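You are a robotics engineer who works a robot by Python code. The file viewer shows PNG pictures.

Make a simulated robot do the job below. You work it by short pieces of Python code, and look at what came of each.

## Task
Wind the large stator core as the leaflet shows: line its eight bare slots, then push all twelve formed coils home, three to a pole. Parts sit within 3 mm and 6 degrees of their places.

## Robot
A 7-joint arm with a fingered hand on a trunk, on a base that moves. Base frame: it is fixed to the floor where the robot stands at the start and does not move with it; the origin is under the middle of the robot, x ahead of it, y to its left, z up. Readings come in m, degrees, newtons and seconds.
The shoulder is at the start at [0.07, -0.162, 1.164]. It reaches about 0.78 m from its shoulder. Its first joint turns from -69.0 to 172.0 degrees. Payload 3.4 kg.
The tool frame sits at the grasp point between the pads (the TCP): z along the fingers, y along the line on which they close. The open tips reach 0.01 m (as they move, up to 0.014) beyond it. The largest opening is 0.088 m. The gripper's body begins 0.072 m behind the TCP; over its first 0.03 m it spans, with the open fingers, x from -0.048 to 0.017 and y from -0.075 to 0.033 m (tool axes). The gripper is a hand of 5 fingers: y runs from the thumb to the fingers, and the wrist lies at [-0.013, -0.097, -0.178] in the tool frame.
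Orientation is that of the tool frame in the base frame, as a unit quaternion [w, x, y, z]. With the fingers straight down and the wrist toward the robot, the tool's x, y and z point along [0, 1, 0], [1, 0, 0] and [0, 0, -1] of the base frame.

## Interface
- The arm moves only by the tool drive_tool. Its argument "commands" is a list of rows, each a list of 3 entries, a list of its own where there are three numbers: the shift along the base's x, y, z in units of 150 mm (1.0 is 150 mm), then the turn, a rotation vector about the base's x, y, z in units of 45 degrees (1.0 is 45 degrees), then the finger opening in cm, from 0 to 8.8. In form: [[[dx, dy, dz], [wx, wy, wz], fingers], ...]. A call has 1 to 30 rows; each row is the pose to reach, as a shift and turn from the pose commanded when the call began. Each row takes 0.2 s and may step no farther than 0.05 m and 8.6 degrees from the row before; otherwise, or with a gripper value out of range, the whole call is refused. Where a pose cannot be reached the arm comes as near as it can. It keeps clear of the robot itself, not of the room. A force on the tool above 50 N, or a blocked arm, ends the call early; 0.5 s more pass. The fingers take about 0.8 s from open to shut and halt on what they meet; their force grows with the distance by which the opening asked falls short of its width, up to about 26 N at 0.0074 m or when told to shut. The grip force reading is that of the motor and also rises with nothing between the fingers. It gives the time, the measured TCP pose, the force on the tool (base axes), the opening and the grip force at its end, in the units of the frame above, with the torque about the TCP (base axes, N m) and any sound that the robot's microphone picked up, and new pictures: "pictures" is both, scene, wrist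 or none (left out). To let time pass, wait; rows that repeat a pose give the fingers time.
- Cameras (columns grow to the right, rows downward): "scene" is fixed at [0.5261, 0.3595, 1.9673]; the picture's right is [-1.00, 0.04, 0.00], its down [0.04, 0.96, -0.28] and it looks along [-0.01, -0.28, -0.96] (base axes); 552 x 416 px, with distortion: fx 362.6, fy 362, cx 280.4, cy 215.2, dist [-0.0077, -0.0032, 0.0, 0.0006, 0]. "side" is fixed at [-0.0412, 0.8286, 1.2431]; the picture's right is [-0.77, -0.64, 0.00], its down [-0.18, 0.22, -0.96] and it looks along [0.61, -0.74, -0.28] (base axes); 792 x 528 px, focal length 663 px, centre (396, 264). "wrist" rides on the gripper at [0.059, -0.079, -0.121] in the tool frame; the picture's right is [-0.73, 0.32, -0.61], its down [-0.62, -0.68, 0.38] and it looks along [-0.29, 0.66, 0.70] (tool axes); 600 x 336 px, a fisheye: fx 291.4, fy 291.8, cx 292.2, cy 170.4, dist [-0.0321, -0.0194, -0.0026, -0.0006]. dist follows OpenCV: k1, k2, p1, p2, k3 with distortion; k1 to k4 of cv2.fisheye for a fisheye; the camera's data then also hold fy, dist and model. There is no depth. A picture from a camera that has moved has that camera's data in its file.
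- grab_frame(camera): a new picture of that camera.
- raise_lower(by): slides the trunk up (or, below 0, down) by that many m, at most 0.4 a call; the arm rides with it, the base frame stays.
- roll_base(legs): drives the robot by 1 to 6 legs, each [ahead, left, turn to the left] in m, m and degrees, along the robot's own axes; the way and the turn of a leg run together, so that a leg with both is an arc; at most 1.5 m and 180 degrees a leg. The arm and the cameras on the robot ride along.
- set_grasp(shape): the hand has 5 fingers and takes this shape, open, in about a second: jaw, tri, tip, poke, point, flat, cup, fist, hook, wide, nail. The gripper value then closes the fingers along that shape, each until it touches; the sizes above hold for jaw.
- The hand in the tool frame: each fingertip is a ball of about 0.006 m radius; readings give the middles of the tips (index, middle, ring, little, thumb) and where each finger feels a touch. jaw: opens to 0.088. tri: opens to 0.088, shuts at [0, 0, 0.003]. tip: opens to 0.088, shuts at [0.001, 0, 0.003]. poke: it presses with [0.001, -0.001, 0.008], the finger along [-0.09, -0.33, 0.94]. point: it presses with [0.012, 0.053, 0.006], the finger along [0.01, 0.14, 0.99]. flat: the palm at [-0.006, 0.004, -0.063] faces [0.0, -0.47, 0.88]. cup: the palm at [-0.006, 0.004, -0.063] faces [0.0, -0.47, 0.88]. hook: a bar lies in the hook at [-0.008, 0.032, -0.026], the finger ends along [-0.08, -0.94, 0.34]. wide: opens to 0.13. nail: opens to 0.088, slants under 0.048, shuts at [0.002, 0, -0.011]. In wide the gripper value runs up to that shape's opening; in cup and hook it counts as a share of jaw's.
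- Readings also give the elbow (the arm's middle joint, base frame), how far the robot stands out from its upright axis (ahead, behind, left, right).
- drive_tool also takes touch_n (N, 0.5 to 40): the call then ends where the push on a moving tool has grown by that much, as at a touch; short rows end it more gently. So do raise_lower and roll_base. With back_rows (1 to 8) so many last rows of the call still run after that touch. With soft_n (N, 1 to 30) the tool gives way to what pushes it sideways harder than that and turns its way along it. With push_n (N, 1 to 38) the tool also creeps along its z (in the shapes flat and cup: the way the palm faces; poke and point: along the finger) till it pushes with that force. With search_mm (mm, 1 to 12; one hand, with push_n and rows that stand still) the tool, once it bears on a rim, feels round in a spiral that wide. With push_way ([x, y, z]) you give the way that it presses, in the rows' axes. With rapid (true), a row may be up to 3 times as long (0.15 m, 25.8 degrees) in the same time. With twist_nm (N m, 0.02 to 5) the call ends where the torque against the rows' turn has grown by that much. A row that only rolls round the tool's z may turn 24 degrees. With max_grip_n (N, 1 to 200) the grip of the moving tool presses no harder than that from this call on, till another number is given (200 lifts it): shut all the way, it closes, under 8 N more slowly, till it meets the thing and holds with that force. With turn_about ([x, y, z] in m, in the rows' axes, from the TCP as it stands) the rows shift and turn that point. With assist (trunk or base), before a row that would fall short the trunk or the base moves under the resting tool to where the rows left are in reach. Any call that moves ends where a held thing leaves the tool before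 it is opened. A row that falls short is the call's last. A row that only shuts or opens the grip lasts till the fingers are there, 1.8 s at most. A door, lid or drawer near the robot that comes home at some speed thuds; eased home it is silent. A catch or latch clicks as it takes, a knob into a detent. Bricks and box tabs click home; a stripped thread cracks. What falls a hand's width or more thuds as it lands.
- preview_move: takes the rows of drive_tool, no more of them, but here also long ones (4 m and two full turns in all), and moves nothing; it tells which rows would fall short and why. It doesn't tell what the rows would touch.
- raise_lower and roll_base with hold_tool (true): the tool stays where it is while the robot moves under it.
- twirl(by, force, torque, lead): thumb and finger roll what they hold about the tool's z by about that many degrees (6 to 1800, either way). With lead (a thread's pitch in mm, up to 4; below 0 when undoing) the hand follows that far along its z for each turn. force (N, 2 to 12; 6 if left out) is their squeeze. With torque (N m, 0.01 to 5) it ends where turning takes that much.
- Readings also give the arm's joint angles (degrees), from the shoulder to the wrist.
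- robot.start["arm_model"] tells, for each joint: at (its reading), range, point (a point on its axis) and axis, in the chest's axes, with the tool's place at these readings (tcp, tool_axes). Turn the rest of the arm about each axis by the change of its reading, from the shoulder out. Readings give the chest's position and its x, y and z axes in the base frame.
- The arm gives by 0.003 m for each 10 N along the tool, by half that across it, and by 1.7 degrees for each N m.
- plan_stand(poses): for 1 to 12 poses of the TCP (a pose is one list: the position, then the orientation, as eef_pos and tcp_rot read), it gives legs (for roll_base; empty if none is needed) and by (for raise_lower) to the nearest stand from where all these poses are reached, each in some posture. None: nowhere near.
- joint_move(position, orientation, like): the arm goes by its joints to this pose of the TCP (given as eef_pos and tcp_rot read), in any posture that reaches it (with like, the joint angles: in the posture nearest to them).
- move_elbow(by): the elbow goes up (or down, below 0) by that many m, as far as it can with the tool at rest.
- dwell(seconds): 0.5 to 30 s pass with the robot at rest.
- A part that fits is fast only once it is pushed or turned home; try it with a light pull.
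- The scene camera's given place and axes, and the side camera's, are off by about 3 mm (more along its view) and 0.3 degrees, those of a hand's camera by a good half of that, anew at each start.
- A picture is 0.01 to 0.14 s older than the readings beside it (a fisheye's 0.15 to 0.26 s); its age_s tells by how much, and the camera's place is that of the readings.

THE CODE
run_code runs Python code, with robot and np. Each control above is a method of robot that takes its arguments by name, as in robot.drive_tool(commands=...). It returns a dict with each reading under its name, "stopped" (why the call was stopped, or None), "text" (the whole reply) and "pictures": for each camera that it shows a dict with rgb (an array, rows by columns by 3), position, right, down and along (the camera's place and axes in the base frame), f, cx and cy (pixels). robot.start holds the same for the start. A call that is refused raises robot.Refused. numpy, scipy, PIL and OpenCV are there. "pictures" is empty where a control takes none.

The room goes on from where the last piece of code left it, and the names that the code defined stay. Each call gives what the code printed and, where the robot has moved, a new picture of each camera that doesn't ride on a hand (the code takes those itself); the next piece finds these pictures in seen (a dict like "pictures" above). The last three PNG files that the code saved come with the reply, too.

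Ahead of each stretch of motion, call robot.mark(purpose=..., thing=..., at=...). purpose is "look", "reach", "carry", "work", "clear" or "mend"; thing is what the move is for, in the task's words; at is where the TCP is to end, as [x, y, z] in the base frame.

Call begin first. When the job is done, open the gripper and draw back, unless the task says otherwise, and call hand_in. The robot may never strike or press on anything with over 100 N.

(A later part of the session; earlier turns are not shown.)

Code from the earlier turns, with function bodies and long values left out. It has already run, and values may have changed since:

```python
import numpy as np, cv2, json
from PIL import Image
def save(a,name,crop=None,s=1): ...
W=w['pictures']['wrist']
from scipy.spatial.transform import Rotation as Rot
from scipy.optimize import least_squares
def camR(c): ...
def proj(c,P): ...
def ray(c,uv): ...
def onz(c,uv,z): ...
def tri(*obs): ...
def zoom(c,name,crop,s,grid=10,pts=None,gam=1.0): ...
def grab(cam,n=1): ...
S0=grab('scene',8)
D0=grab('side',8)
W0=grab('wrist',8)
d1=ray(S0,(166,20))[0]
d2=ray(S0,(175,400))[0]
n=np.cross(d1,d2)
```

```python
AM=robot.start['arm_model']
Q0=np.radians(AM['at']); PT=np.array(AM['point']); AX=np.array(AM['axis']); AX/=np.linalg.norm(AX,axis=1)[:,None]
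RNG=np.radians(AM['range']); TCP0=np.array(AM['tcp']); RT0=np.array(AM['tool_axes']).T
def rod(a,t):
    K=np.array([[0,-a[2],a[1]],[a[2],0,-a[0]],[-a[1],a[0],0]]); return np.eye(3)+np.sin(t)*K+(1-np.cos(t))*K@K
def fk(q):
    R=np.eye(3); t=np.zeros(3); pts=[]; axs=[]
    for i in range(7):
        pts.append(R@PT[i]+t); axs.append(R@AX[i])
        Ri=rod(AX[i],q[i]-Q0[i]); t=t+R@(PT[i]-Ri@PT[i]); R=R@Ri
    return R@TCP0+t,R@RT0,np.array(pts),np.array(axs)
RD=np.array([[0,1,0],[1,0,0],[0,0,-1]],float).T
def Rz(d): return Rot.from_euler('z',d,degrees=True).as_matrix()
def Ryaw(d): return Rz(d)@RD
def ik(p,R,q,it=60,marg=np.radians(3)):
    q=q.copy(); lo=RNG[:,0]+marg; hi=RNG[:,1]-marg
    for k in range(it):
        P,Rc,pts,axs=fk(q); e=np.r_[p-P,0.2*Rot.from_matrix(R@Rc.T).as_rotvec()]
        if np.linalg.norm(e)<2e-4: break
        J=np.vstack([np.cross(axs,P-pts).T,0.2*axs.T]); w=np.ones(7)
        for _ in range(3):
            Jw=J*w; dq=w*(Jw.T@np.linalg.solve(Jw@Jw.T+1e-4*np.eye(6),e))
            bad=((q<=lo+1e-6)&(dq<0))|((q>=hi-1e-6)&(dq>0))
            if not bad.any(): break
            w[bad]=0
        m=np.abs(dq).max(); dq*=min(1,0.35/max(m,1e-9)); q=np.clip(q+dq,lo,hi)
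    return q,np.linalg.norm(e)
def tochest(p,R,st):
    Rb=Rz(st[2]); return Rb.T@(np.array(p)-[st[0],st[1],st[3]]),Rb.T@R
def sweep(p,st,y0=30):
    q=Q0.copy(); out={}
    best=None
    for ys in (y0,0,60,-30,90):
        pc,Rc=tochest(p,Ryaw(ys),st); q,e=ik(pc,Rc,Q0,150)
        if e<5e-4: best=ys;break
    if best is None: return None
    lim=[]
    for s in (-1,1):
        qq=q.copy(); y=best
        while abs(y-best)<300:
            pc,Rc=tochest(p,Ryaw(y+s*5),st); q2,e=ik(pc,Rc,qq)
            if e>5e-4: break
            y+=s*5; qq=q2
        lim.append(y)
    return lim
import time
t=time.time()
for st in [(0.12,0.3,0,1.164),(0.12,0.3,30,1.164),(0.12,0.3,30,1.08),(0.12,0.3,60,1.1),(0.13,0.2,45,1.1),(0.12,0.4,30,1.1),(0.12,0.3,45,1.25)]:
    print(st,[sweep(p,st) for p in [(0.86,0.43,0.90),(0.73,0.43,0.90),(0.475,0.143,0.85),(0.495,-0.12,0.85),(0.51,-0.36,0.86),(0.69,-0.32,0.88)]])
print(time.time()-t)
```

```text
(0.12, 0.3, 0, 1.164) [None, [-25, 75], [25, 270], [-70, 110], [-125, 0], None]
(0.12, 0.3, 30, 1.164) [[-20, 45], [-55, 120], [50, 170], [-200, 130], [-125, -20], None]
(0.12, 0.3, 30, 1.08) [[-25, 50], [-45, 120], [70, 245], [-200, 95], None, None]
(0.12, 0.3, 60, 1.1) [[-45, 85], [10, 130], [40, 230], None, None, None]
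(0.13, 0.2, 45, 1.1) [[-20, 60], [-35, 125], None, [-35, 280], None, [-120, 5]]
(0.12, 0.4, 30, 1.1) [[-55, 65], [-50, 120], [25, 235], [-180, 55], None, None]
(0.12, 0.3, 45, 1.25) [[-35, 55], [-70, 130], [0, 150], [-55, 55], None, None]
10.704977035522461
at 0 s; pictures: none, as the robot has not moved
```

```python
def isect(p1,a1,p2,a2):
    t=np.linalg.lstsq(np.c_[a1,-a2],p2-p1,rcond=None)[0]; return (p1+t[0]*a1+p2+t[1]*a2)/2
SH=isect(PT[0],AX[0],PT[1],AX[1]); WR=isect(PT[5],AX[5],PT[6],AX[6]); WRT=RT0.T@(WR-TCP0)
print(SH,WR,WRT, RT0.T@AX[6])
def vrod(a,t):
    t=np.asarray(t); K=np.array([[0,-a[2],a[1]],[a[2],0,-a[0]],[-a[1],a[0],0]])
    return np.eye(3)+np.sin(t)[...,None,None]*K+(1-np.cos(t))[...,None,None]*(K@K)
q4s=np.radians(np.linspace(-10,150,641)); w4=PT[3]+vrod(AX[3],q4s-Q0[3])@(WR-PT[3]); d4=np.linalg.norm(w4-SH,axis=1)
i0=d4.argmax(); print('max reach',d4.max(),np.degrees(q4s[i0]))
def ang(a,u,v):
    u=u-(u@a)[...,None]*a; v=v-(v@a)[...,None]*a
    return np.arctan2(np.cross(u,v)@a,(u*v).sum(-1))
def dec3(R,a1,a2,a3):
    v=R@a3; c=v@a1
    A=a1@a3-(a1@a2)*(a2@a3); B=a1@np.cross(a2,a3); C=c-(a1@a2)*(a2@a3)
    ph=np.arctan2(B,A); de=np.arccos(np.clip(C/np.hypot(A,B),-1,1)); out=[]
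    for s in (1,-1):
        t2=ph+s*de; R2=vrod(a2,t2); t1=ang(a1,R2@a3,v); R12=vrod(a1,t1)@R2
        R3=np.swapaxes(R12,-1,-2)@R; t3=ang(a3,np.broadcast_to(a2,v.shape),R3@a2); out.append(np.stack([t1,t2,t3],-1))
    return out
PSI=np.radians(np.arange(0,360,4.))
MID=RNG.mean(1)
def ikall(p,R):
    w=p+R@WRT; d=np.linalg.norm(w-SH)
    if d>d4.max()-0.002 or d<d4[-1]: return None
    q4=np.interp(-d,-d4[i0:],q4s[i0:]); R4=rod(AX[3],q4-Q0[3]); u=(PT[3]+R4@(WR-PT[3])-SH)/d; v=(w-SH)/d
    Ra=Rot.align_vectors([v],[u])[0].as_matrix(); Rs=vrod(v,PSI)@Ra
    Rw=np.swapaxes(Rs@R4,-1,-2)@(R@RT0.T); el=SH+Rs@(PT[3]-SH); Q=[];E=[]
    for s in dec3(Rs,*AX[:3]):
        for t in dec3(Rw,*AX[4:]):
            Q.append(np.c_[s+Q0[:3],np.full(len(s),q4),t+Q0[4:]]); E.append(el)
    Q=np.vstack(Q); E=np.vstack(E); Q=(Q-MID+np.pi)%(2*np.pi)-np.pi+MID
    m=np.degrees(np.minimum(Q-RNG[:,0],RNG[:,1]-Q).min(1)); ok=m>0
    if not ok.any(): return None
    return Q[ok],E[ok],m[ok]
def best(p,R,st):
    r=ikall(*tochest(p,R,st))
    if r is None: return -1,None,None
    Q,E,m=r; Ew=E@Rz(st[2]).T+[st[0],st[1],st[3]]
    ok=(Ew[:,2]>0.99)&((Ew[:,2]<1.27)|(Ew[:,0]<0.60))
    if not ok.any(): return -1,None,None
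    i=np.argmax(np.where(ok,m,-9)); return m[i],np.degrees(Q[i]),Ew[i]
r=ikall(TCP0,RT0); i=np.argmin(np.abs(r[0]-Q0).sum(1)); print(np.degrees(r[0][i]),fk(r[0][i])[0],TCP0)
for uv in [(558,438),(558,452)]:
    d=ray(D0,uv)[0]; t=(-0.36-D0['position'][1])/d[1]; print('lower shelf',D0['position']+t*d)
for z in (0.2,0.25,0.3): print(z,onz(S0,[(334,241),(384,189),(384,291.5)],z))
for z in (0.4,0.45,0.5): print(z,onz(D0,[(558,438),(500,490),(470,520)],z))
t=time.time()
yaws=np.arange(-180,180,22.5)
print(yaws)
for st in [(0.13,0.3,0,1.164),(0.13,0.3,30,1.164),(0.13,0.3,45,1.25),(0.13,0.3,60,1.164),(0.13,0.4,60,1.2),(0.13,0.4,60,1.3),(0.13,0.2,60,1.2)]:
    print(st)
    for p in [(0.86,0.43,0.90),(0.73,0.43,0.90),(0.475,0.143,0.85),(0.495,-0.12,0.85),(0.51,-0.36,0.86),(0.68,-0.32,0.88)]:
        print('   ',p,[int(best(p,Ryaw(y),st)[0]) for y in yaws])
print(time.time()-t)
```

```text
[ 0.0693 -0.1605  0.0002] [0.2968 0.0134 0.1093] [-0.0126 -0.0969 -0.1778] [-0.      0.6018  0.7986]
max reach 0.5729753809943566 11.5
[ 132.7201   18.7001 -107.03    127.4801   84.95    -74.6499  108.76  ] [ 0.3939  0.026  -0.0683] [ 0.3939  0.026  -0.0683]
lower shelf [ 0.4947 -0.36    0.4843]
lower shelf [ 0.4922 -0.36    0.4512]
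0.2 [[ 0.2454 -0.0054  0.2   ]
 [-0.0354 -0.2699  0.2   ]
 [ 0.0259  0.2502  0.2   ]]
0.25 [[ 0.2533  0.005   0.25  ]
 [-0.0196 -0.2521  0.25  ]
 [ 0.04    0.2533  0.25  ]]
0.3 [[ 0.2613  0.0153  0.3   ]
 [-0.0037 -0.2343  0.3   ]
 [ 0.0542  0.2564  0.3   ]]
0.4 [[ 0.5543 -0.4921  0.4   ]
 [ 0.5543 -0.2282  0.4   ]
 [ 0.5491 -0.1079  0.4   ]]
0.45 [[ 0.519  -0.4138  0.45  ]
 [ 0.519  -0.1655  0.45  ]
 [ 0.5141 -0.0524  0.45  ]]
0.5 [[ 0.4836 -0.3354  0.5   ]
 [ 0.4836 -0.1028  0.5   ]
 [ 0.4791  0.0032  0.5   ]]
[-180.  -157.5 -135.  -112.5  -90.   -67.5  -45.   -22.5    0.    22.5   45.    67.5   90.   112.5  135.   157.5]
(0.13, 0.3, 0, 1.164)
    (0.86, 0.43, 0.9) [-1, -1, -1, -1, -1, -1, -1, -1, -1, -1, -1, -1, -1, -1, -1, -1]
    (0.73, 0.43, 0.9) [-1, -1, -1, -1, -1, -1, -1, 7, 16, 24, 26, 22, -1, -1, -1, -1]
    (0.475, 0.143, 0.85) [9, 7, 4, 3, 2, 0, -1, -1, -1, 0, 7, 14, 22, 29, 21, 15]
    (0.495, -0.12, 0.85) [12, 19, 15, 13, 12, 17, 21, 24, 30, 39, 47, 22, 11, 1, 0, 4]
    (0.51, -0.36, 0.86) [-1, -1, -1, 35, 41, 37, 49, 47, 22, -1, -1, -1, -1, -1, -1, -1]
    (0.68, -0.32, 0.88) [-1, -1, -1, -1, -1, -1, -1, -1, -1, -1, -1, -1, -1, -1, -1, -1]
(0.13, 0.3, 30, 1.164)
    (0.86, 0.43, 0.9) [-1, -1, -1, -1, -1, -1, -1, 20, 29, 38, 34, -1, -1, -1, -1, -1]
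    (0.73, 0.43, 0.9) [-1, -1, -1, -1, -1, -1, 6, 10, 18, 27, 38, 42, 35, 20, -1, -1]
    (0.475, 0.143, 0.85) [20, 13, 10, 6, 1, -1, -1, -1, -1, -1, 0, 7, 14, 19, 22, 24]
    (0.495, -0.12, 0.85) [22, 28, 33, 30, 23, 20, 21, 26, 30, 32, 32, 25, 14, 7, 8, 14]
    (0.51, -0.36, 0.86) [-1, -1, -1, 44, 45, 45, 42, 26, -1, -1, -1, -1, -1, -1, -1, -1]
    (0.68, -0.32, 0.88) [-1, -1, -1, -1, -1, -1, -1, -1, -1, -1, -1, -1, -1, -1, -1, -1]
(0.13, 0.3, 45, 1.25)
    (0.86, 0.43, 0.9) [-1, -1, -1, -1, -1, -1, -1, 25, 35, 45, 42, -1, -1, -1, -1, -1]
    (0.73, 0.43, 0.9) [-1, -1, -1, -1, 11, 9, 7, 12, 19, 32, 46, 51, 44, 28, 8, -1]
    (0.475, 0.143, 0.85) [31, 18, 16, 11, 7, 5, 2, 3, 5, 10, 16, 22, 27, 31, 33, 33]
    (0.495, -0.12, 0.85) [26, 38, 46, 44, 27, 34, 27, 21, 18, 12, 6, 9, 0, -1, 3, -1]
    (0.51, -0.36, 0.86) [-1, -1, -1, -1, -1, -1, -1, -1, -1, -1, -1, -1, -1, -1, -1, -1]
    (0.68, -0.32, 0.88) [-1, -1, -1, -1, -1, -1, -1, -1, -1, -1, -1, -1, -1, -1, -1, -1]
(0.13, 0.3, 60, 1.164)
    (0.86, 0.43, 0.9) [-1, -1, -1, -1, -1, 12, 34, 32, 34, 38, 43, 35, -1, -1, -1, -1]
    (0.73, 0.43, 0.9) [-1, -1, -1, 4, 19, 19, 17, 20, 27, 31, 36, 44, 46, 22, 7, -1]
    (0.475, 0.143, 0.85) [21, 15, 9, 1, -1, -1, -1, -1, -1, 2, 9, 16, 21, 24, 26, 24]
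    (0.495, -0.12, 0.85) [17, 37, 45, 40, 34, 29, 13, 8, 9, 4, -1, 2, -1, -1, -1, 0]
    (0.51, -0.36, 0.86) [-1, -1, -1, -1, -1, -1, -1, -1, -1, -1, -1, -1, -1, -1, -1, -1]
    (0.68, -0.32, 0.88) [-1, -1, -1, -1, -1, -1, -1, -1, -1, -1, -1, -1, -1, -1, -1, -1]
(0.13, 0.4, 60, 1.2)
    (0.86, 0.43, 0.9) [-1, -1, -1, -1, -1, 28, 39, 38, 35, 52, 48, 34, -1, -1, -1, -1]
    (0.73, 0.43, 0.9) [-1, -1, 5, 17, 28, 24, 23, 28, 28, 30, 37, 42, 45, 27, 11, -1]
    (0.475, 0.143, 0.85) [37, 30, 22, 14, 8, 5, 6, 5, 6, 10, 6, 1, 7, 16, 26, 35]
    (0.495, -0.12, 0.85) [-1, 21, 45, 41, 40, 39, 26, 18, 12, -1, -1, -1, -1, -1, -1, -1]
    (0.51, -0.36, 0.86) [-1, -1, -1, -1, -1, -1, -1, -1, -1, -1, -1, -1, -1, -1, -1, -1]
    (0.68, -0.32, 0.88) [-1, -1, -1, -1, -1, -1, -1, -1, -1, -1, -1, -1, -1, -1, -1, -1]
(0.13, 0.4, 60, 1.3)
    (0.86, 0.43, 0.9) [-1, -1, -1, -1, -1, 20, 40, 40, 48, 58, 45, -1, -1, -1, -1, -1]
    (0.73, 0.43, 0.9) [-1, -1, 3, 16, 28, 25, 23, 23, 29, 42, 49, 52, 47, 27, 10, -1]
    (0.475, 0.143, 0.85) [45, 45, 38, 31, 18, 17, 11, 8, 9, 12, 14, 13, 16, 20, 26, 37]
    (0.495, -0.12, 0.85) [-1, -1, 32, 37, 38, 35, 29, 24, -1, -1, -1, -1, -1, -1, -1, -1]
    (0.51, -0.36, 0.86) [-1, -1, -1, -1, -1, -1, -1, -1, -1, -1, -1, -1, -1, -1, -1, -1]
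    (0.68, -0.32, 0.88) [-1, -1, -1, -1, -1, -1, -1, -1, -1, -1, -1, -1, -1, -1, -1, -1]
(0.13, 0.2, 60, 1.2)
    (0.86, 0.43, 0.9) [-1, -1, -1, -1, -1, -1, -1, 33, 31, 40, 47, 26, -1, -1, -1, -1]
    (0.73, 0.43, 0.9) [-1, -1, -1, -1, 1, 18, 14, 12, 14, 25, 39, 47, 43, 28, 9, -1]
    (0.475, 0.143, 0.85) [19, 17, 12, 7, 1, -1, -1, -1, -1, -1, 0, 5, 11, 16, 19, 20]
    (0.495, -0.12, 0.85) [36, 39, 34, 25, 19, 17, 16, 11, 13, 9, 4, 1, 4, 8, 9, 23]
    (0.51, -0.36, 0.86) [-1, -1, 33, 41, 46, 42, 30, 22, -1, -1, -1, -1, -1, -1, -1, -1]
    (0.68, -0.32, 0.88) [-1, -1, -1, -1, 32, 43, 41, 21, -1, -1, -1, -1, -1, -1, -1, -1]
0.7956199645996094
at 0 s; pictures: none, as the robot has not moved
```

```python
zoom(W0,'a.png',(0,80,330,336),4,grid=20,gam=0.5)
zoom(D0,'b.png',(290,280,620,528),4,grid=20,gam=0.5)
print('leaflet bl',tri((S0,(213,278)),(W0,(184.5,61.5))))
print('leaflet tr',tri((D0,(347,156)),(W0,(423,82))))
print('chest',tri((D0,(733,283)),(S0,(418,182))),tri((D0,(762,75)),(S0,(457,113))))
```

```text
leaflet bl (array([0.7354, 0.2238, 0.8093]), [array([-0.2, -0.4]), array([-0.7, -0.1])])
leaflet tr (array([ 0.925 , -0.1752,  1.0681]), [array([0.1, 0.2]), array([ 0.1, -0.1])])
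chest (array([0.1247, 0.0005, 1.0025]), [array([ 3.9, -1.3]), array([-1.4,  0.7])]) (array([ 0.1298, -0.0644,  1.2459]), [array([15.4, -8.8]), array([-7.9,  3.7])])
at 0 s; pictures: a.png, b.png
```

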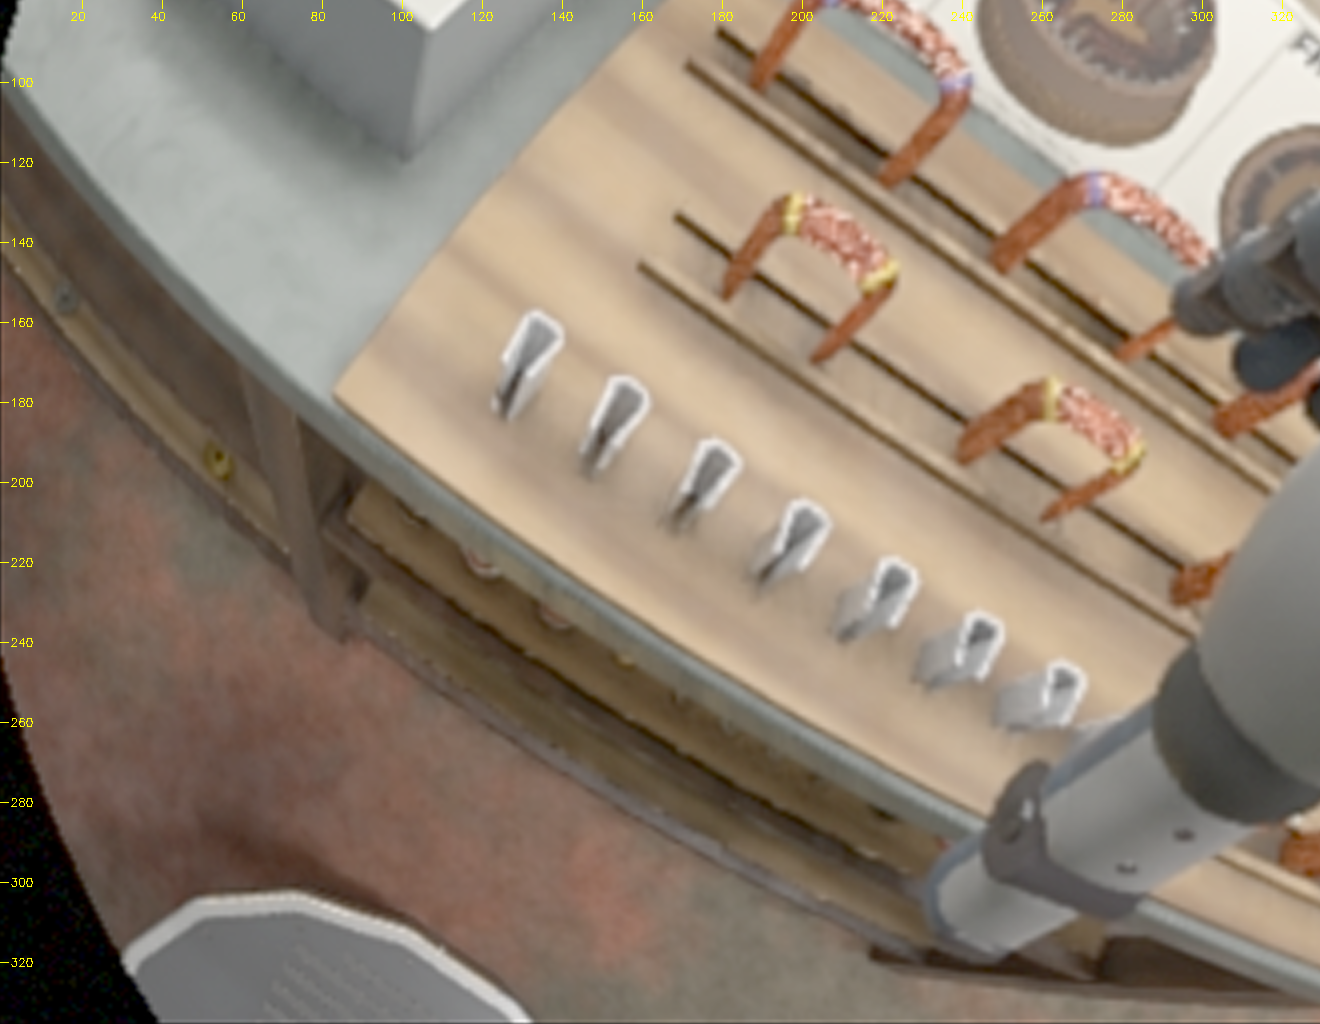

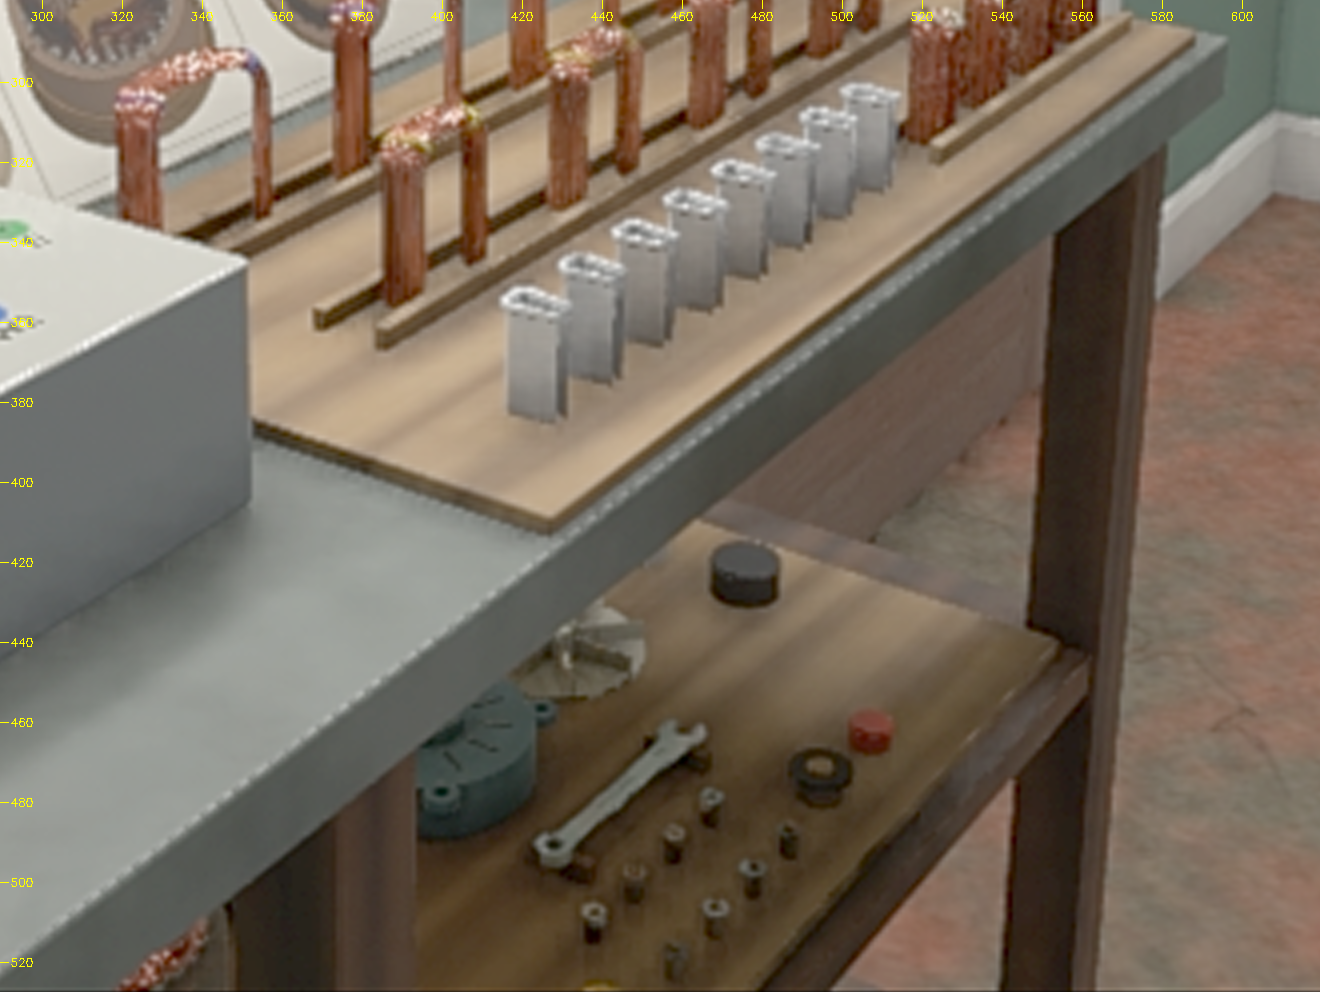

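```python
print(onz(W0,[(85,240),(218,319)],0.0))
C=np.array([0.7984,0.4295]); RS=0.063
LIN=np.array([np.array([0.4753,0.1429])+(np.array([0.4956,-0.1188])-[0.4753,0.1429])*i/7 for i in range(8)])
LG=onz(S0,[(230,236.5),(226.5,195),(223.5,154.5),(221,117.5)],0.885)[:,:2]
MD=onz(S0,[(262,226),(258.7,189),(255,155.5),(251.5,123)],0.875)[:,:2]
SM=onz(S0,[(281.5,147.5),(279.7,132),(278,117.5),(276.5,103)],0.865)[:,:2]
print(LG,MD,SM)
def U(d): return np.array([np.cos(np.radians(d)),np.sin(np.radians(d))])
def Rt(yaw,ty=0,tx=0): return Ryaw(yaw)@Rot.from_euler('yx',[ty,tx],degrees=True).as_matrix()
def stand(y,h,z): return (0.15-0.073*(y-0.28),y,h,z)
res=[]
t=time.time()
for y in (0.1,0.2,0.3,0.4):
  for h in (30,45,60,75,90):
    for z in (1.16,1.22,1.28,1.34):
        st=stand(y,h,z)
        pl=[int(best(np.r_[C+RS*U(ph),0.89],Ryaw(ph+90),st)[0]) for ph in (-157.5,-112.5,-67.5,-22.5,22.5)]
        pl2=[int(best(np.r_[C+RS*U(ph),0.89],Ryaw(ph-90),st)[0]) for ph in (22.5,67.5,112.5,157.5,202.5)]
        pk=[int(best(np.r_[LIN[i],0.85],Ryaw(94),st)[0]) for i in (0,3,7)]
        pk2=[int(best(np.r_[LIN[i],0.85],Ryaw(-86),st)[0]) for i in (0,3,7)]
        print(y,h,z,'tan+',pl,'tan-',pl2,'pick+',pk,'pick-',pk2)
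print(time.time()-t)
```

```text
1, -1, -1, 29, -1] pick+ [0, 2, 21] pick- [7, 0, -1]
0.1 30 1.22 tan+ [-1, 14, 29, -1, -1] tan- [-1, -1, -1, 21, -1] pick+ [9, 11, 28] pick- [7, 1, 5]
0.1 30 1.28 tan+ [-1, -1, -1, -1, -1] tan- [-1, -1, -1, -1, -1] pick+ [19, 21, 38] pick- [5, 1, 5]
0.1 30 1.34 tan+ [-1, -1, -1, -1, -1] tan- [-1, -1, -1, -1, -1] pick+ [32, 34, 49] pick- [6, 4, 5]
0.1 45 1.16 tan+ [-1, 10, 31, -1, -1] tan- [-1, -1, 30, 42, 25] pick+ [-1, 1, 24] pick- [4, -1, -1]
0.1 45 1.22 tan+ [-1, 13, 35, -1, -1] tan- [-1, -1, 29, 46, 24] pick+ [4, 10, 31] pick- [6, -1, 3]
0.1 45 1.28 tan+ [-1, 17, 41, -1, -1] tan- [-1, -1, -1, 42, -1] pick+ [15, 20, 41] pick- [6, 1, 12]
0.1 45 1.34 tan+ [-1, -1, -1, -1, -1] tan- [-1, -1, -1, -1, -1] pick+ [28, 33, 42] pick- [8, 7, 11]
0.1 60 1.16 tan+ [6, 13, 28, 39, -1] tan- [-1, -1, 27, 41, 29] pick+ [-1, 5, 17] pick- [0, -1, -1]
0.1 60 1.22 tan+ [5, 13, 34, 26, -1] tan- [-1, -1, 31, 47, 32] pick+ [3, 13, 16] pick- [3, 0, 5]
0.1 60 1.28 tan+ [-1, 15, 41, -1, -1] tan- [-1, -1, 37, 53, 32] pick+ [14, 17, 16] pick- [6, 4, 16]
0.1 60 1.34 tan+ [-1, 21, 47, -1, -1] tan- [-1, -1, -1, 46, -1] pick+ [27, 35, 25] pick- [11, 11, 22]
0.1 75 1.16 tan+ [18, 25, 33, 41, -1] tan- [-1, 29, 25, 43, 29] pick+ [-1, 11, -1] pick- [-1, -1, 1]
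0.1 75 1.22 tan+ [18, 25, 36, 42, -1] tan- [-1, -1, 30, 50, 35] pick+ [5, 17, 2] pick- [3, -1, 10]
0.1 75 1.28 tan+ [17, 26, 44, 21, -1] tan- [-1, -1, 37, 59, 37] pick+ [16, 19, 10] pick- [8, 11, 20]
0.1 75 1.34 tan+ [-1, 28, 51, -1, -1] tan- [-1, -1, 44, 58, 30] pick+ [29, 28, 16] pick- [14, 20, 33]
0.1 90 1.16 tan+ [24, 39, 40, 48, -1] tan- [-1, 34, 37, 44, 35] pick+ [3, -1, -1] pick- [-1, -1, 10]
0.1 90 1.22 tan+ [23, 38, 47, 43, -1] tan- [-1, 34, 36, 50, 37] pick+ [11, 3, 2] pick- [1, 1, 17]
0.1 90 1.28 tan+ [22, 38, 55, 24, -1] tan- [-1, -1, 41, 58, 36] pick+ [17, 12, 8] pick- [13, 13, 27]
0.1 90 1.34 tan+ [18, 38, 59, -1, -1] tan- [-1, -1, 48, 62, 30] pick+ [23, 19, 8] pick- [23, 26, 39]
0.2 30 1.16 tan+ [0, 13, 33, -1, -1] tan- [-1, -1, 30, 42, 22] pick+ [1, 13, 30] pick- [1, -1, 4]
0.2 30 1.22 tan+ [-1, 14, 38, -1, -1] tan- [-1, -1, 33, 46, 21] pick+ [10, 21, 38] pick- [2, -1, 12]
0.2 30 1.28 tan+ [-1, 17, 42, -1, -1] tan- [-1, -1, 27, 44, -1] pick+ [20, 30, 38] pick- [2, -1, 18]
0.2 30 1.34 tan+ [-1, 23, 26, -1, -1] tan- [-1, -1, -1, 29, -1] pick+ [33, 42, 37] pick- [5, 3, 16]
0.2 45 1.16 tan+ [5, 9, 31, 39, -1] tan- [-1, 14, 27, 41, 27] pick+ [0, 15, 24] pick- [-1, -1, 5]
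0.2 45 1.22 tan+ [8, 13, 36, 30, -1] tan- [-1, -1, 32, 47, 30] pick+ [9, 23, 22] pick- [-1, 1, 13]
0.2 45 1.28 tan+ [11, 16, 42, -1, -1] tan- [-1, -1, 36, 52, 30] pick+ [19, 32, 19] pick- [2, 6, 21]
0.2 45 1.34 tan+ [-1, 20, 48, -1, -1] tan- [-1, -1, 41, 54, -1] pick+ [32, 44, 23] pick- [7, 8, 21]
0.2 60 1.16 tan+ [15, 17, 30, 41, -1] tan- [-1, 21, 25, 44, 27] pick+ [3, 21, 5] pick- [-1, -1, 11]
0.2 60 1.22 tan+ [16, 16, 38, 43, -1] tan- [-1, 23, 30, 50, 32] pick+ [11, 27, 1] pick- [0, 1, 18]
0.2 60 1.28 tan+ [18, 18, 44, 33, -1] tan- [-1, 27, 35, 57, 35] pick+ [22, 24, 10] pick- [4, 11, 28]
0.2 60 1.34 tan+ [22, 21, 51, -1, -1] tan- [-1, -1, 41, 62, 33] pick+ [34, 31, 13] pick- [10, 17, 37]
0.2 75 1.16 tan+ [27, 30, 43, 43, -1] tan- [-1, 32, 29, 46, 36] pick+ [9, -1, -1] pick- [-1, -1, 19]
0.2 75 1.22 tan+ [28, 29, 49, 46, -1] tan- [-1, 33, 30, 51, 37] pick+ [17, 1, 0] pick- [-1, 4, 26]
0.2 75 1.28 tan+ [28, 29, 53, 40, -1] tan- [-1, 35, 38, 59, 37] pick+ [20, 12, 3] pick- [10, 15, 36]
0.2 75 1.34 tan+ [28, 29, 57, -1, -1] tan- [-1, 31, 44, 70, 35] pick+ [29, 20, 0] pick- [19, 28, 43]
0.2 90 1.16 tan+ [33, 39, 35, 41, -1] tan- [9, 40, 39, 30, 31] pick+ [-1, -1, -1] pick- [-1, 2, 29]
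0.2 90 1.22 tan+ [31, 35, 37, 45, -1] tan- [-1, 39, 45, 38, 34] pick+ [3, 3, -1] pick- [1, -1, 36]
0.2 90 1.28 tan+ [29, 34, 27, 35, -1] tan- [-1, 39, 47, 29, 31] pick+ [11, 9, -1] pick- [12, 21, 33]
0.2 90 1.34 tan+ [28, 36, 36, -1, -1] tan- [-1, 40, 48, 36, 30] pick+ [20, 13, -1] pick- [25, 33, 35]
0.3 30 1.16 tan+ [0, 12, 36, 31, -1] tan- [-1, 16, 30, 43, 22] pick+ [11, 29, 14] pick- [-1, -1, 19]
0.3 30 1.22 tan+ [2, 15, 39, -1, -1] tan- [-1, 20, 34, 46, 24] pick+ [19, 37, 16] pick- [-1, 7, 26]
0.3 30 1.28 tan+ [4, 18, 45, -1, -1] tan- [-1, -1, 37, 50, 23] pick+ [29, 46, 14] pick- [-1, 11, 27]
0.3 30 1.34 tan+ [9, 23, 48, -1, -1] tan- [-1, -1, 44, 53, -1] pick+ [41, 47, 8] pick- [3, 11, 27]
0.3 45 1.16 tan+ [7, 11, 35, 37, -1] tan- [-1, 13, 27, 42, 24] pick+ [13, 29, 6] pick- [-1, -1, 23]
0.3 45 1.22 tan+ [8, 12, 41, 42, -1] tan- [-1, 17, 32, 49, 28] pick+ [21, 32, 3] pick- [1, 7, 30]
0.3 45 1.28 tan+ [10, 16, 47, 26, -1] tan- [-1, 21, 37, 55, 30] pick+ [31, 30, 3] pick- [5, 17, 25]
0.3 45 1.34 tan+ [13, 22, 53, -1, -1] tan- [-1, 20, 42, 60, 27] pick+ [43, 33, -1] pick- [8, 17, 25]
0.3 60 1.16 tan+ [19, 25, 45, 38, -1] tan- [15, 22, 24, 43, 31] pick+ [19, 6, -1] pick- [-1, 2, 31]
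0.3 60 1.22 tan+ [19, 24, 37, 45, -1] tan- [11, 23, 32, 48, 29] pick+ [26, 3, -1] pick- [0, 11, 34]
0.3 60 1.28 tan+ [20, 23, 54, 40, -1] tan- [-1, 25, 37, 56, 32] pick+ [28, 12, -1] pick- [11, 20, 40]
0.3 60 1.34 tan+ [22, 24, 59, -1, -1] tan- [-1, 28, 44, 67, 31] pick+ [32, 19, -1] pick- [16, 30, 43]
0.3 75 1.16 tan+ [33, 34, 33, 44, -1] tan- [23, 36, 39, 35, 29] pick+ [-1, -1, -1] pick- [-1, 9, 38]
0.3 75 1.22 tan+ [32, 34, 40, 46, -1] tan- [22, 35, 44, 42, 32] pick+ [3, 1, -1] pick- [3, 17, 44]
0.3 75 1.28 tan+ [31, 34, 30, 40, -1] tan- [-1, 36, 44, 30, 32] pick+ [14, 8, -1] pick- [14, 27, 37]
0.3 75 1.34 tan+ [32, 33, 38, -1, -1] tan- [-1, 38, 47, 37, 29] pick+ [21, 11, -1] pick- [27, 39, 33]
0.3 90 1.16 tan+ [38, 36, 33, 31, -1] tan- [27, 40, 33, 25, 23] pick+ [-1, -1, -1] pick- [0, 19, 29]
0.3 90 1.22 tan+ [33, 30, 38, 25, -1] tan- [24, 37, 34, 31, 23] pick+ [4, 0, -1] pick- [9, 26, 25]
0.3 90 1.28 tan+ [29, 27, 26, 26, -1] tan- [19, 36, 24, 23, 16] pick+ [10, 2, -1] pick- [19, 36, 24]
0.3 90 1.34 tan+ [29, 30, 34, -1, -1] tan- [-1, 38, 31, 28, 20] pick+ [15, 1, -1] pick- [32, 38, 26]
0.4 30 1.16 tan+ [3, 13, 39, 30, -1] tan- [-1, 16, 31, 42, 18] pick+ [28, 24, -1] pick- [-1, 10, 35]
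0.4 30 1.22 tan+ [4, 17, 44, 20, -1] tan- [-1, 20, 36, 48, 21] pick+ [35, 27, -1] pick- [7, 18, 26]
0.4 30 1.28 tan+ [7, 21, 50, -1, -1] tan- [-1, 24, 40, 52, 20] pick+ [44, 26, -1] pick- [10, 24, 27]
0.4 30 1.34 tan+ [11, 25, 53, -1, -1] tan- [-1, 26, 45, 55, -1] pick+ [50, 25, -1] pick- [9, 22, 32]
0.4 45 1.16 tan+ [14, 22, 39, 34, -1] tan- [21, 15, 30, 44, 18] pick+ [29, 16, -1] pick- [-1, 13, 46]
0.4 45 1.22 tan+ [13, 20, 49, 36, -1] tan- [19, 17, 35, 51, 22] pick+ [34, 12, -1] pick- [6, 21, 44]
0.4 45 1.28 tan+ [14, 20, 55, 22, -1] tan- [-1, 23, 40, 58, 25] pick+ [34, 11, -1] pick- [15, 20, 41]
0.4 45 1.34 tan+ [17, 26, 62, -1, -1] tan- [-1, 28, 47, 58, 22] pick+ [35, 15, -1] pick- [15, 24, 33]
0.4 60 1.16 tan+ [26, 34, 40, 38, -1] tan- [28, 28, 37, 41, 24] pick+ [8, 3, -1] pick- [1, 20, 40]
0.4 60 1.22 tan+ [26, 32, 46, 38, -1] tan- [29, 29, 43, 46, 26] pick+ [6, 2, -1] pick- [9, 27, 45]
0.4 60 1.28 tan+ [26, 31, 54, 31, -1] tan- [27, 29, 46, 55, 26] pick+ [15, 3, -1] pick- [15, 10, 41]
0.4 60 1.34 tan+ [26, 31, 65, -1, -1] tan- [-1, 30, 51, 66, 22] pick+ [22, -1, -1] pick- [28, 41, 34]
0.4 75 1.16 tan+ [38, 34, 34, 33, -1] tan- [32, 40, 31, 26, 19] pick+ [-1, -1, -1] pick- [7, 11, 33]
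0.4 75 1.22 tan+ [36, 34, 37, 30, -1] tan- [31, 37, 39, 36, 21] pick+ [2, -1, -1] pick- [15, 36, 28]
0.4 75 1.28 tan+ [33, 30, 28, 20, -1] tan- [29, 37, 27, 27, 19] pick+ [9, -1, -1] pick- [25, 42, 22]
0.4 75 1.34 tan+ [33, 30, 36, -1, -1] tan- [-1, 40, 34, 29, 17] pick+ [12, -1, -1] pick- [38, 36, 21]
0.4 90 1.16 tan+ [39, 39, 30, 20, -1] tan- [34, 38, 32, 28, 11] pick+ [-1, -1, -1] pick- [16, 36, 9]
0.4 90 1.22 tan+ [34, 41, 31, -1, -1] tan- [31, 36, 36, 22, 11] pick+ [0, -1, -1] pick- [24, 32, 10]
0.4 90 1.28 tan+ [26, 19, 25, -1, -1] tan- [27, 30, 23, 18, 7] pick+ [4, -1, -1] pick- [33, 30, -1]
0.4 90 1.34 tan+ [26, 23, 40, -1, -1] tan- [-1, 33, 31, 23, -1] pick+ [1, -1, -1] pick- [39, 31, -1]
3.4043619632720947
at 0 s; pictures: none, as the robot has not moved
```

```python
print(onz(W0,[(85,240),(218,319)],0.0))
P=onz(S0,[(180.3,326.6),(197.5,327),(208.2,339.6),(206.8,358.2),(194,370.5)],0.8665)
def f(x): 
    return (P[:,:2]-(x[:2]+x[2]*np.array([U(x[3]-45*k) for k in range(5)]))).ravel()
r=least_squares(f,[0.8,0.43,0.06,-67]); print(r.x,r.fun)
Pd=onz(S0,[(208.5,327.8),(205.3,370.5)],0.8665)[:,:2]-r.x[:2]; print(np.degrees(np.arctan2(Pd[:,1],Pd[:,0])),np.hypot(*Pd.T))
def plane_view(c,o,ex,ey,w,h,res):
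    X,Y=np.meshgrid(np.arange(int(w/res))*res,np.arange(int(h/res))*res)
    Pw=o+X[...,None]*ex+Y[...,None]*ey
    uv=proj(c,Pw.reshape(-1,3)).reshape(X.shape+(2,)).astype(np.float32)
    return cv2.remap(c['rgb'],uv[...,0],uv[...,1],cv2.INTER_CUBIC)
bl=np.array([0.7354,0.2238,0.8093]); tr=np.array([0.925,-0.1752,1.0681]); ex=np.r_[U(-86),0]
wd=(tr-bl)@ex; tl=tr-wd*ex; hh=np.linalg.norm(bl-tl); ey=(bl-tl)/hh; print(wd,hh)
LF=(tl,ex,ey,wd,hh)
for n,c in (('a',D0),('b',W0)): Image.fromarray(plane_view(c,tl,ex,ey,wd,hh,0.0003)).save(n+'.png')
```

```text
[[ 0.4502  0.2495  0.    ]
 [ 0.5019 -0.4051  0.    ]]
[  0.7963   0.4291   0.0639 -70.89  ] [ 0.0005  0.     -0.0007  0.0001  0.0002 -0.0005  0.0005  0.0008 -0.0005 -0.0004]
[-138.3121  131.0733] [0.0812 0.0811]
0.411253883475556 0.30495383802515724
at 0 s; pictures: a.png, b.png
```

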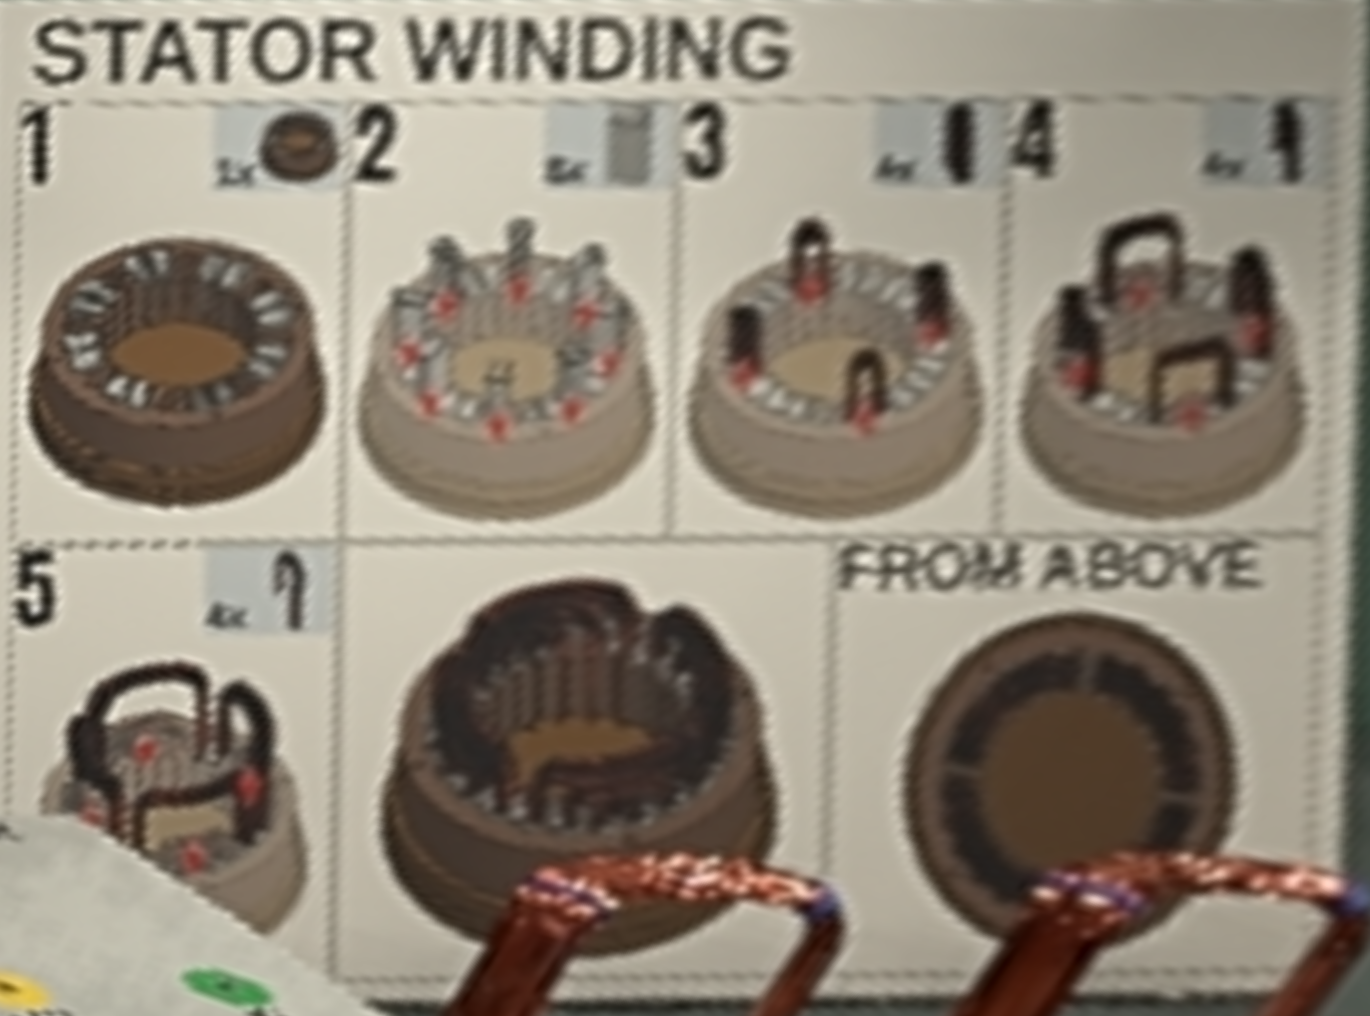

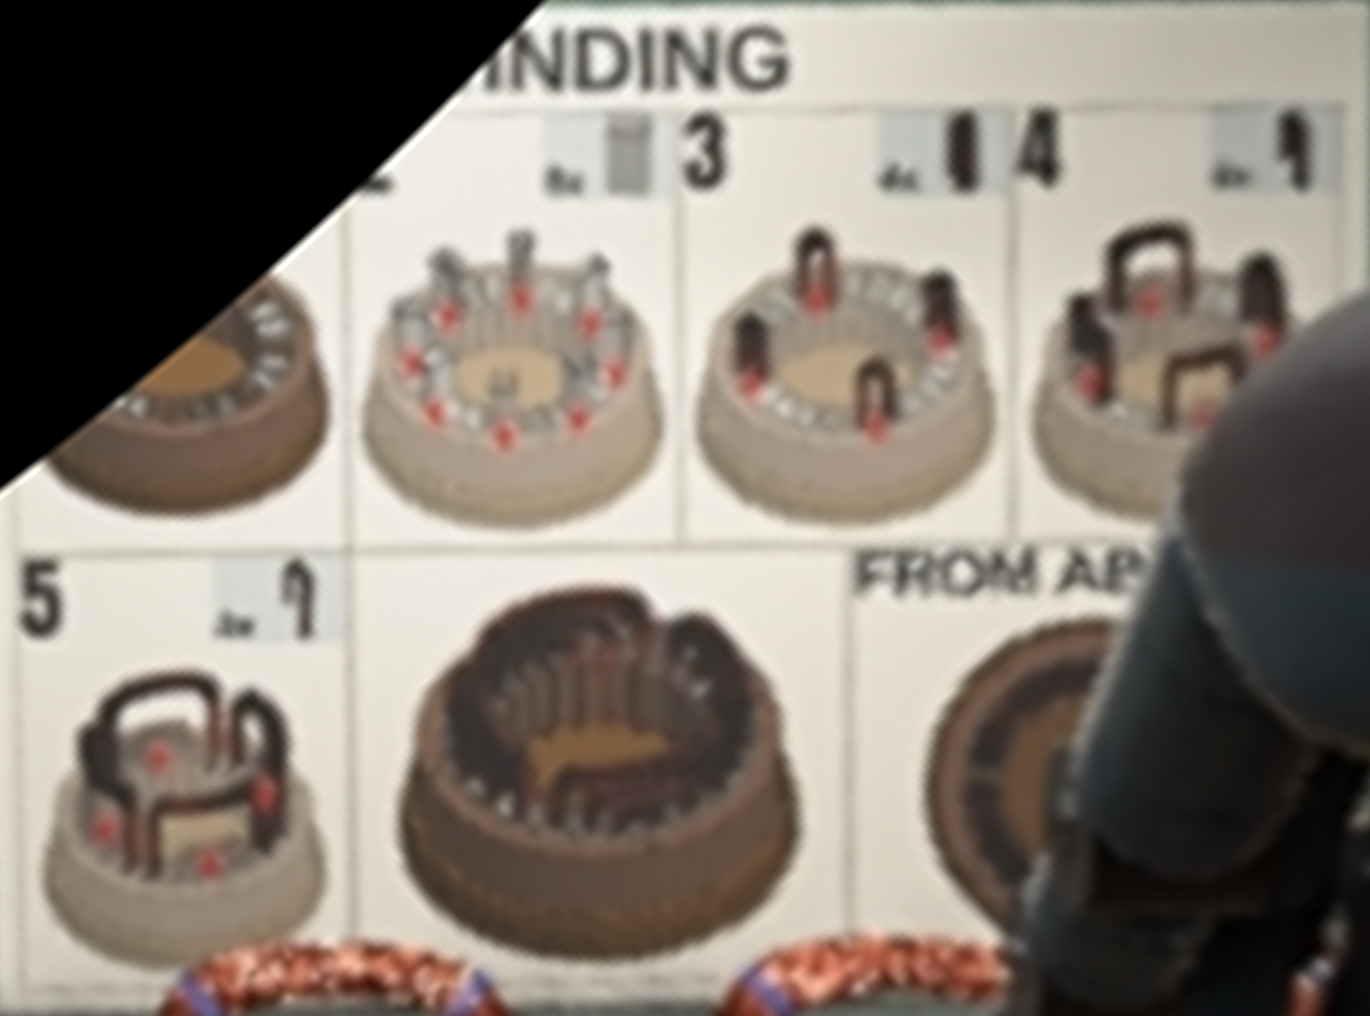

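```python
from scipy.spatial.transform import Slerp
C=np.array([0.7963,0.4291]); PH0=41.6
def sols(p,R,st):
    r=ikall(*tochest(p,R,st))
    if r is None: return None
    Q,E,m=r; Ew=E@Rz(st[2]).T+[st[0],st[1],st[3]]
    ok=(Ew[:,2]>1.0)&((Ew[:,2]<1.27)|(Ew[:,0]<0.60))
    if not ok.any(): return None
    return np.degrees(Q[ok]),Ew[ok],m[ok]
def chain(poses,st,sign=None,step=22):
    prev=None; hist=[]
    for p,R in poses:
        s=sols(p,R,st)
        if s is None: return -1,None
        Q,E,m=s
        if prev is None:
            v=m.copy(); bp=None
            if sign is not None: v[~sign(Q)]=-1
        else:
            D=np.abs(Q[:,None]-prev[0][None]).max(2); V=np.where(D<step,prev[1][None]-D*1e-3,-1); bp=V.argmax(1); v=np.minimum(V.max(1),m)
        prev=(Q,v); hist.append((Q,bp,E))
    i=int(np.argmax(prev[1])); val=prev[1][i]; path=[]
    for Q,bp,E in hist[::-1]:
        path.append(np.r_[Q[i],E[i]]); i=bp[i] if bp is not None else 0
    return val,np.array(path[::-1])
def carry(p0,y0,p1,y1,zc=0.97,n=14,ty=0):
    L=[(np.array(p0),Rt(y0,ty))]
    for s in np.linspace(0,1,n): L.append((np.r_[np.array(p0[:2])*(1-s)+np.array(p1[:2])*s,zc],Rt(y0*(1-s)+y1*s,ty)))
    L.append((np.array(p1),Rt(y1,ty))); return L
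jobs=[(0,101.5,-25.9,71.6),(1,101.5,-70.9,26.6),(2,101.5,-115.9,-18.4),(3,101.5,-160.9,-63.4),(7,-93.5,154.1,56.6),(6,-93.5,109.1,11.6),(5,-93.5,64.1,-33.4),(4,-93.5,19.1,-78.4)]
t=time.time()
for y,h,z in [(0.3,30,1.22),(0.3,45,1.22),(0.3,45,1.28),(0.35,45,1.24),(0.35,52,1.26),(0.4,45,1.22),(0.4,50,1.24),(0.4,60,1.25),(0.42,70,1.25),(0.3,60,1.28),(0.3,75,1.28)]:
    st=stand(y,h,z); out=[]
    for i,y0,ph,y1 in jobs:
        L=carry(np.r_[LIN[i],0.85],y0,np.r_[C+RS*U(ph),0.88],y1)
        out.append((int(chain(L,st,lambda Q:Q[:,5]<0)[0]),int(chain(L,st,lambda Q:Q[:,5]>0)[0])))
    print(y,h,z,out)
print(time.time()-t)
st=stand(0.35,45,1.24)
for i,y0,ph,y1 in jobs:
    v,pa=chain(carry(np.r_[LIN[i],0.85],y0,np.r_[C+RS*U(ph),0.88],y1),st)
    if pa is not None: print(int(v),np.round(pa[0],2),np.round(pa[-1],2))
```

```text
0.3 30 1.22 [(-1, -1), (13, 8), (1, 4), (-1, -1), (-1, -1), (-1, -1), (-1, -1), (-1, -1)]
0.3 45 1.22 [(-1, -1), (-1, 16), (-1, 7), (-1, -1), (-1, -1), (-1, -1), (1, -1), (-1, -1)]
0.3 45 1.28 [(-1, -1), (1, -1), (-1, 8), (-1, -1), (3, 3), (4, 4), (4, -1), (-1, -1)]
0.35 45 1.24 [(-1, 19), (0, 20), (-1, 13), (-1, -1), (3, 3), (4, 4), (8, -1), (-1, -1)]
0.35 52 1.26 [(-1, 24), (-1, 24), (-1, 7), (-1, -1), (3, 2), (6, 4), (10, -1), (-1, -1)]
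0.4 45 1.22 [(0, 17), (3, 10), (4, 5), (-1, -1), (8, 8), (7, 7), (12, 0), (-1, -1)]
0.4 50 1.24 [(1, 22), (2, 16), (-1, 8), (-1, -1), (2, 1), (9, 5), (11, -1), (-1, -1)]
0.4 60 1.25 [(-1, -1), (-1, -1), (-1, -1), (-1, -1), (-1, -1), (11, -1), (0, -1), (1, -1)]
0.42 70 1.25 [(-1, -1), (-1, -1), (-1, -1), (-1, -1), (1, 0), (16, 16), (22, 1), (-1, -1)]
0.3 60 1.28 [(-1, 20), (-1, -1), (-1, 6), (-1, -1), (3, -1), (5, -1), (7, -1), (-1, -1)]
0.3 75 1.28 [(-1, -1), (-1, -1), (-1, -1), (-1, -1), (-1, -1), (-1, -1), (-1, -1), (-1, -1)]
7.924782991409302
19 [-33.07 105.45 -70.42 110.37  55.66  42.68 -22.97   0.55   0.1    1.28] [ 55.16  56.09 -64.8   37.88 -63.13  51.34 115.1    0.6    0.23   1.14]
20 [   0.17  103.45 -100.    103.26   40.13   42.94  -11.65    0.52    0.06    1.29] [ 20.43  67.12 -32.45  82.72  49.65 -44.87  33.8    0.55   0.14   1.12]
13 [139.22  78.25 106.55  95.18  51.58  57.62 -19.42   0.55   0.09   1.26] [ 92.32  -5.74 132.33  97.03 143.21  21.81 108.89   0.52   0.51   1.23]
-1 [  95.58  136.58 -134.79   85.95  -52.23   65.92   53.03    0.32   -0.02    1.2 ] [  44.76  -16.53   55.38   83.64  103.8    79.52 -120.86    0.42    0.49    1.04]
3 [ 143.07   78.96  101.27   99.06   11.17  -21.97 -135.12    0.54    0.08    1.26] [  88.8    -2.6   127.22   92.13  -47.54  -67.81 -122.83    0.53    0.5     1.22]
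4 [ 37.72  27.32 129.17 107.01 -38.37 -59.62 -11.2    0.53   0.28   1.02] [ 86.67 -14.61 123.69  87.79 -42.89 -34.51 -74.48   0.48   0.54   1.21]
8 [ 46.36  25.   130.64 114.06 -37.34 -55.83 -17.48   0.54   0.31   1.04] [  81.25   -9.41  117.25   58.69 -131.    -32.18   52.89    0.5     0.52    1.18]
at 0 s; pictures: none, as the robot has not moved
```

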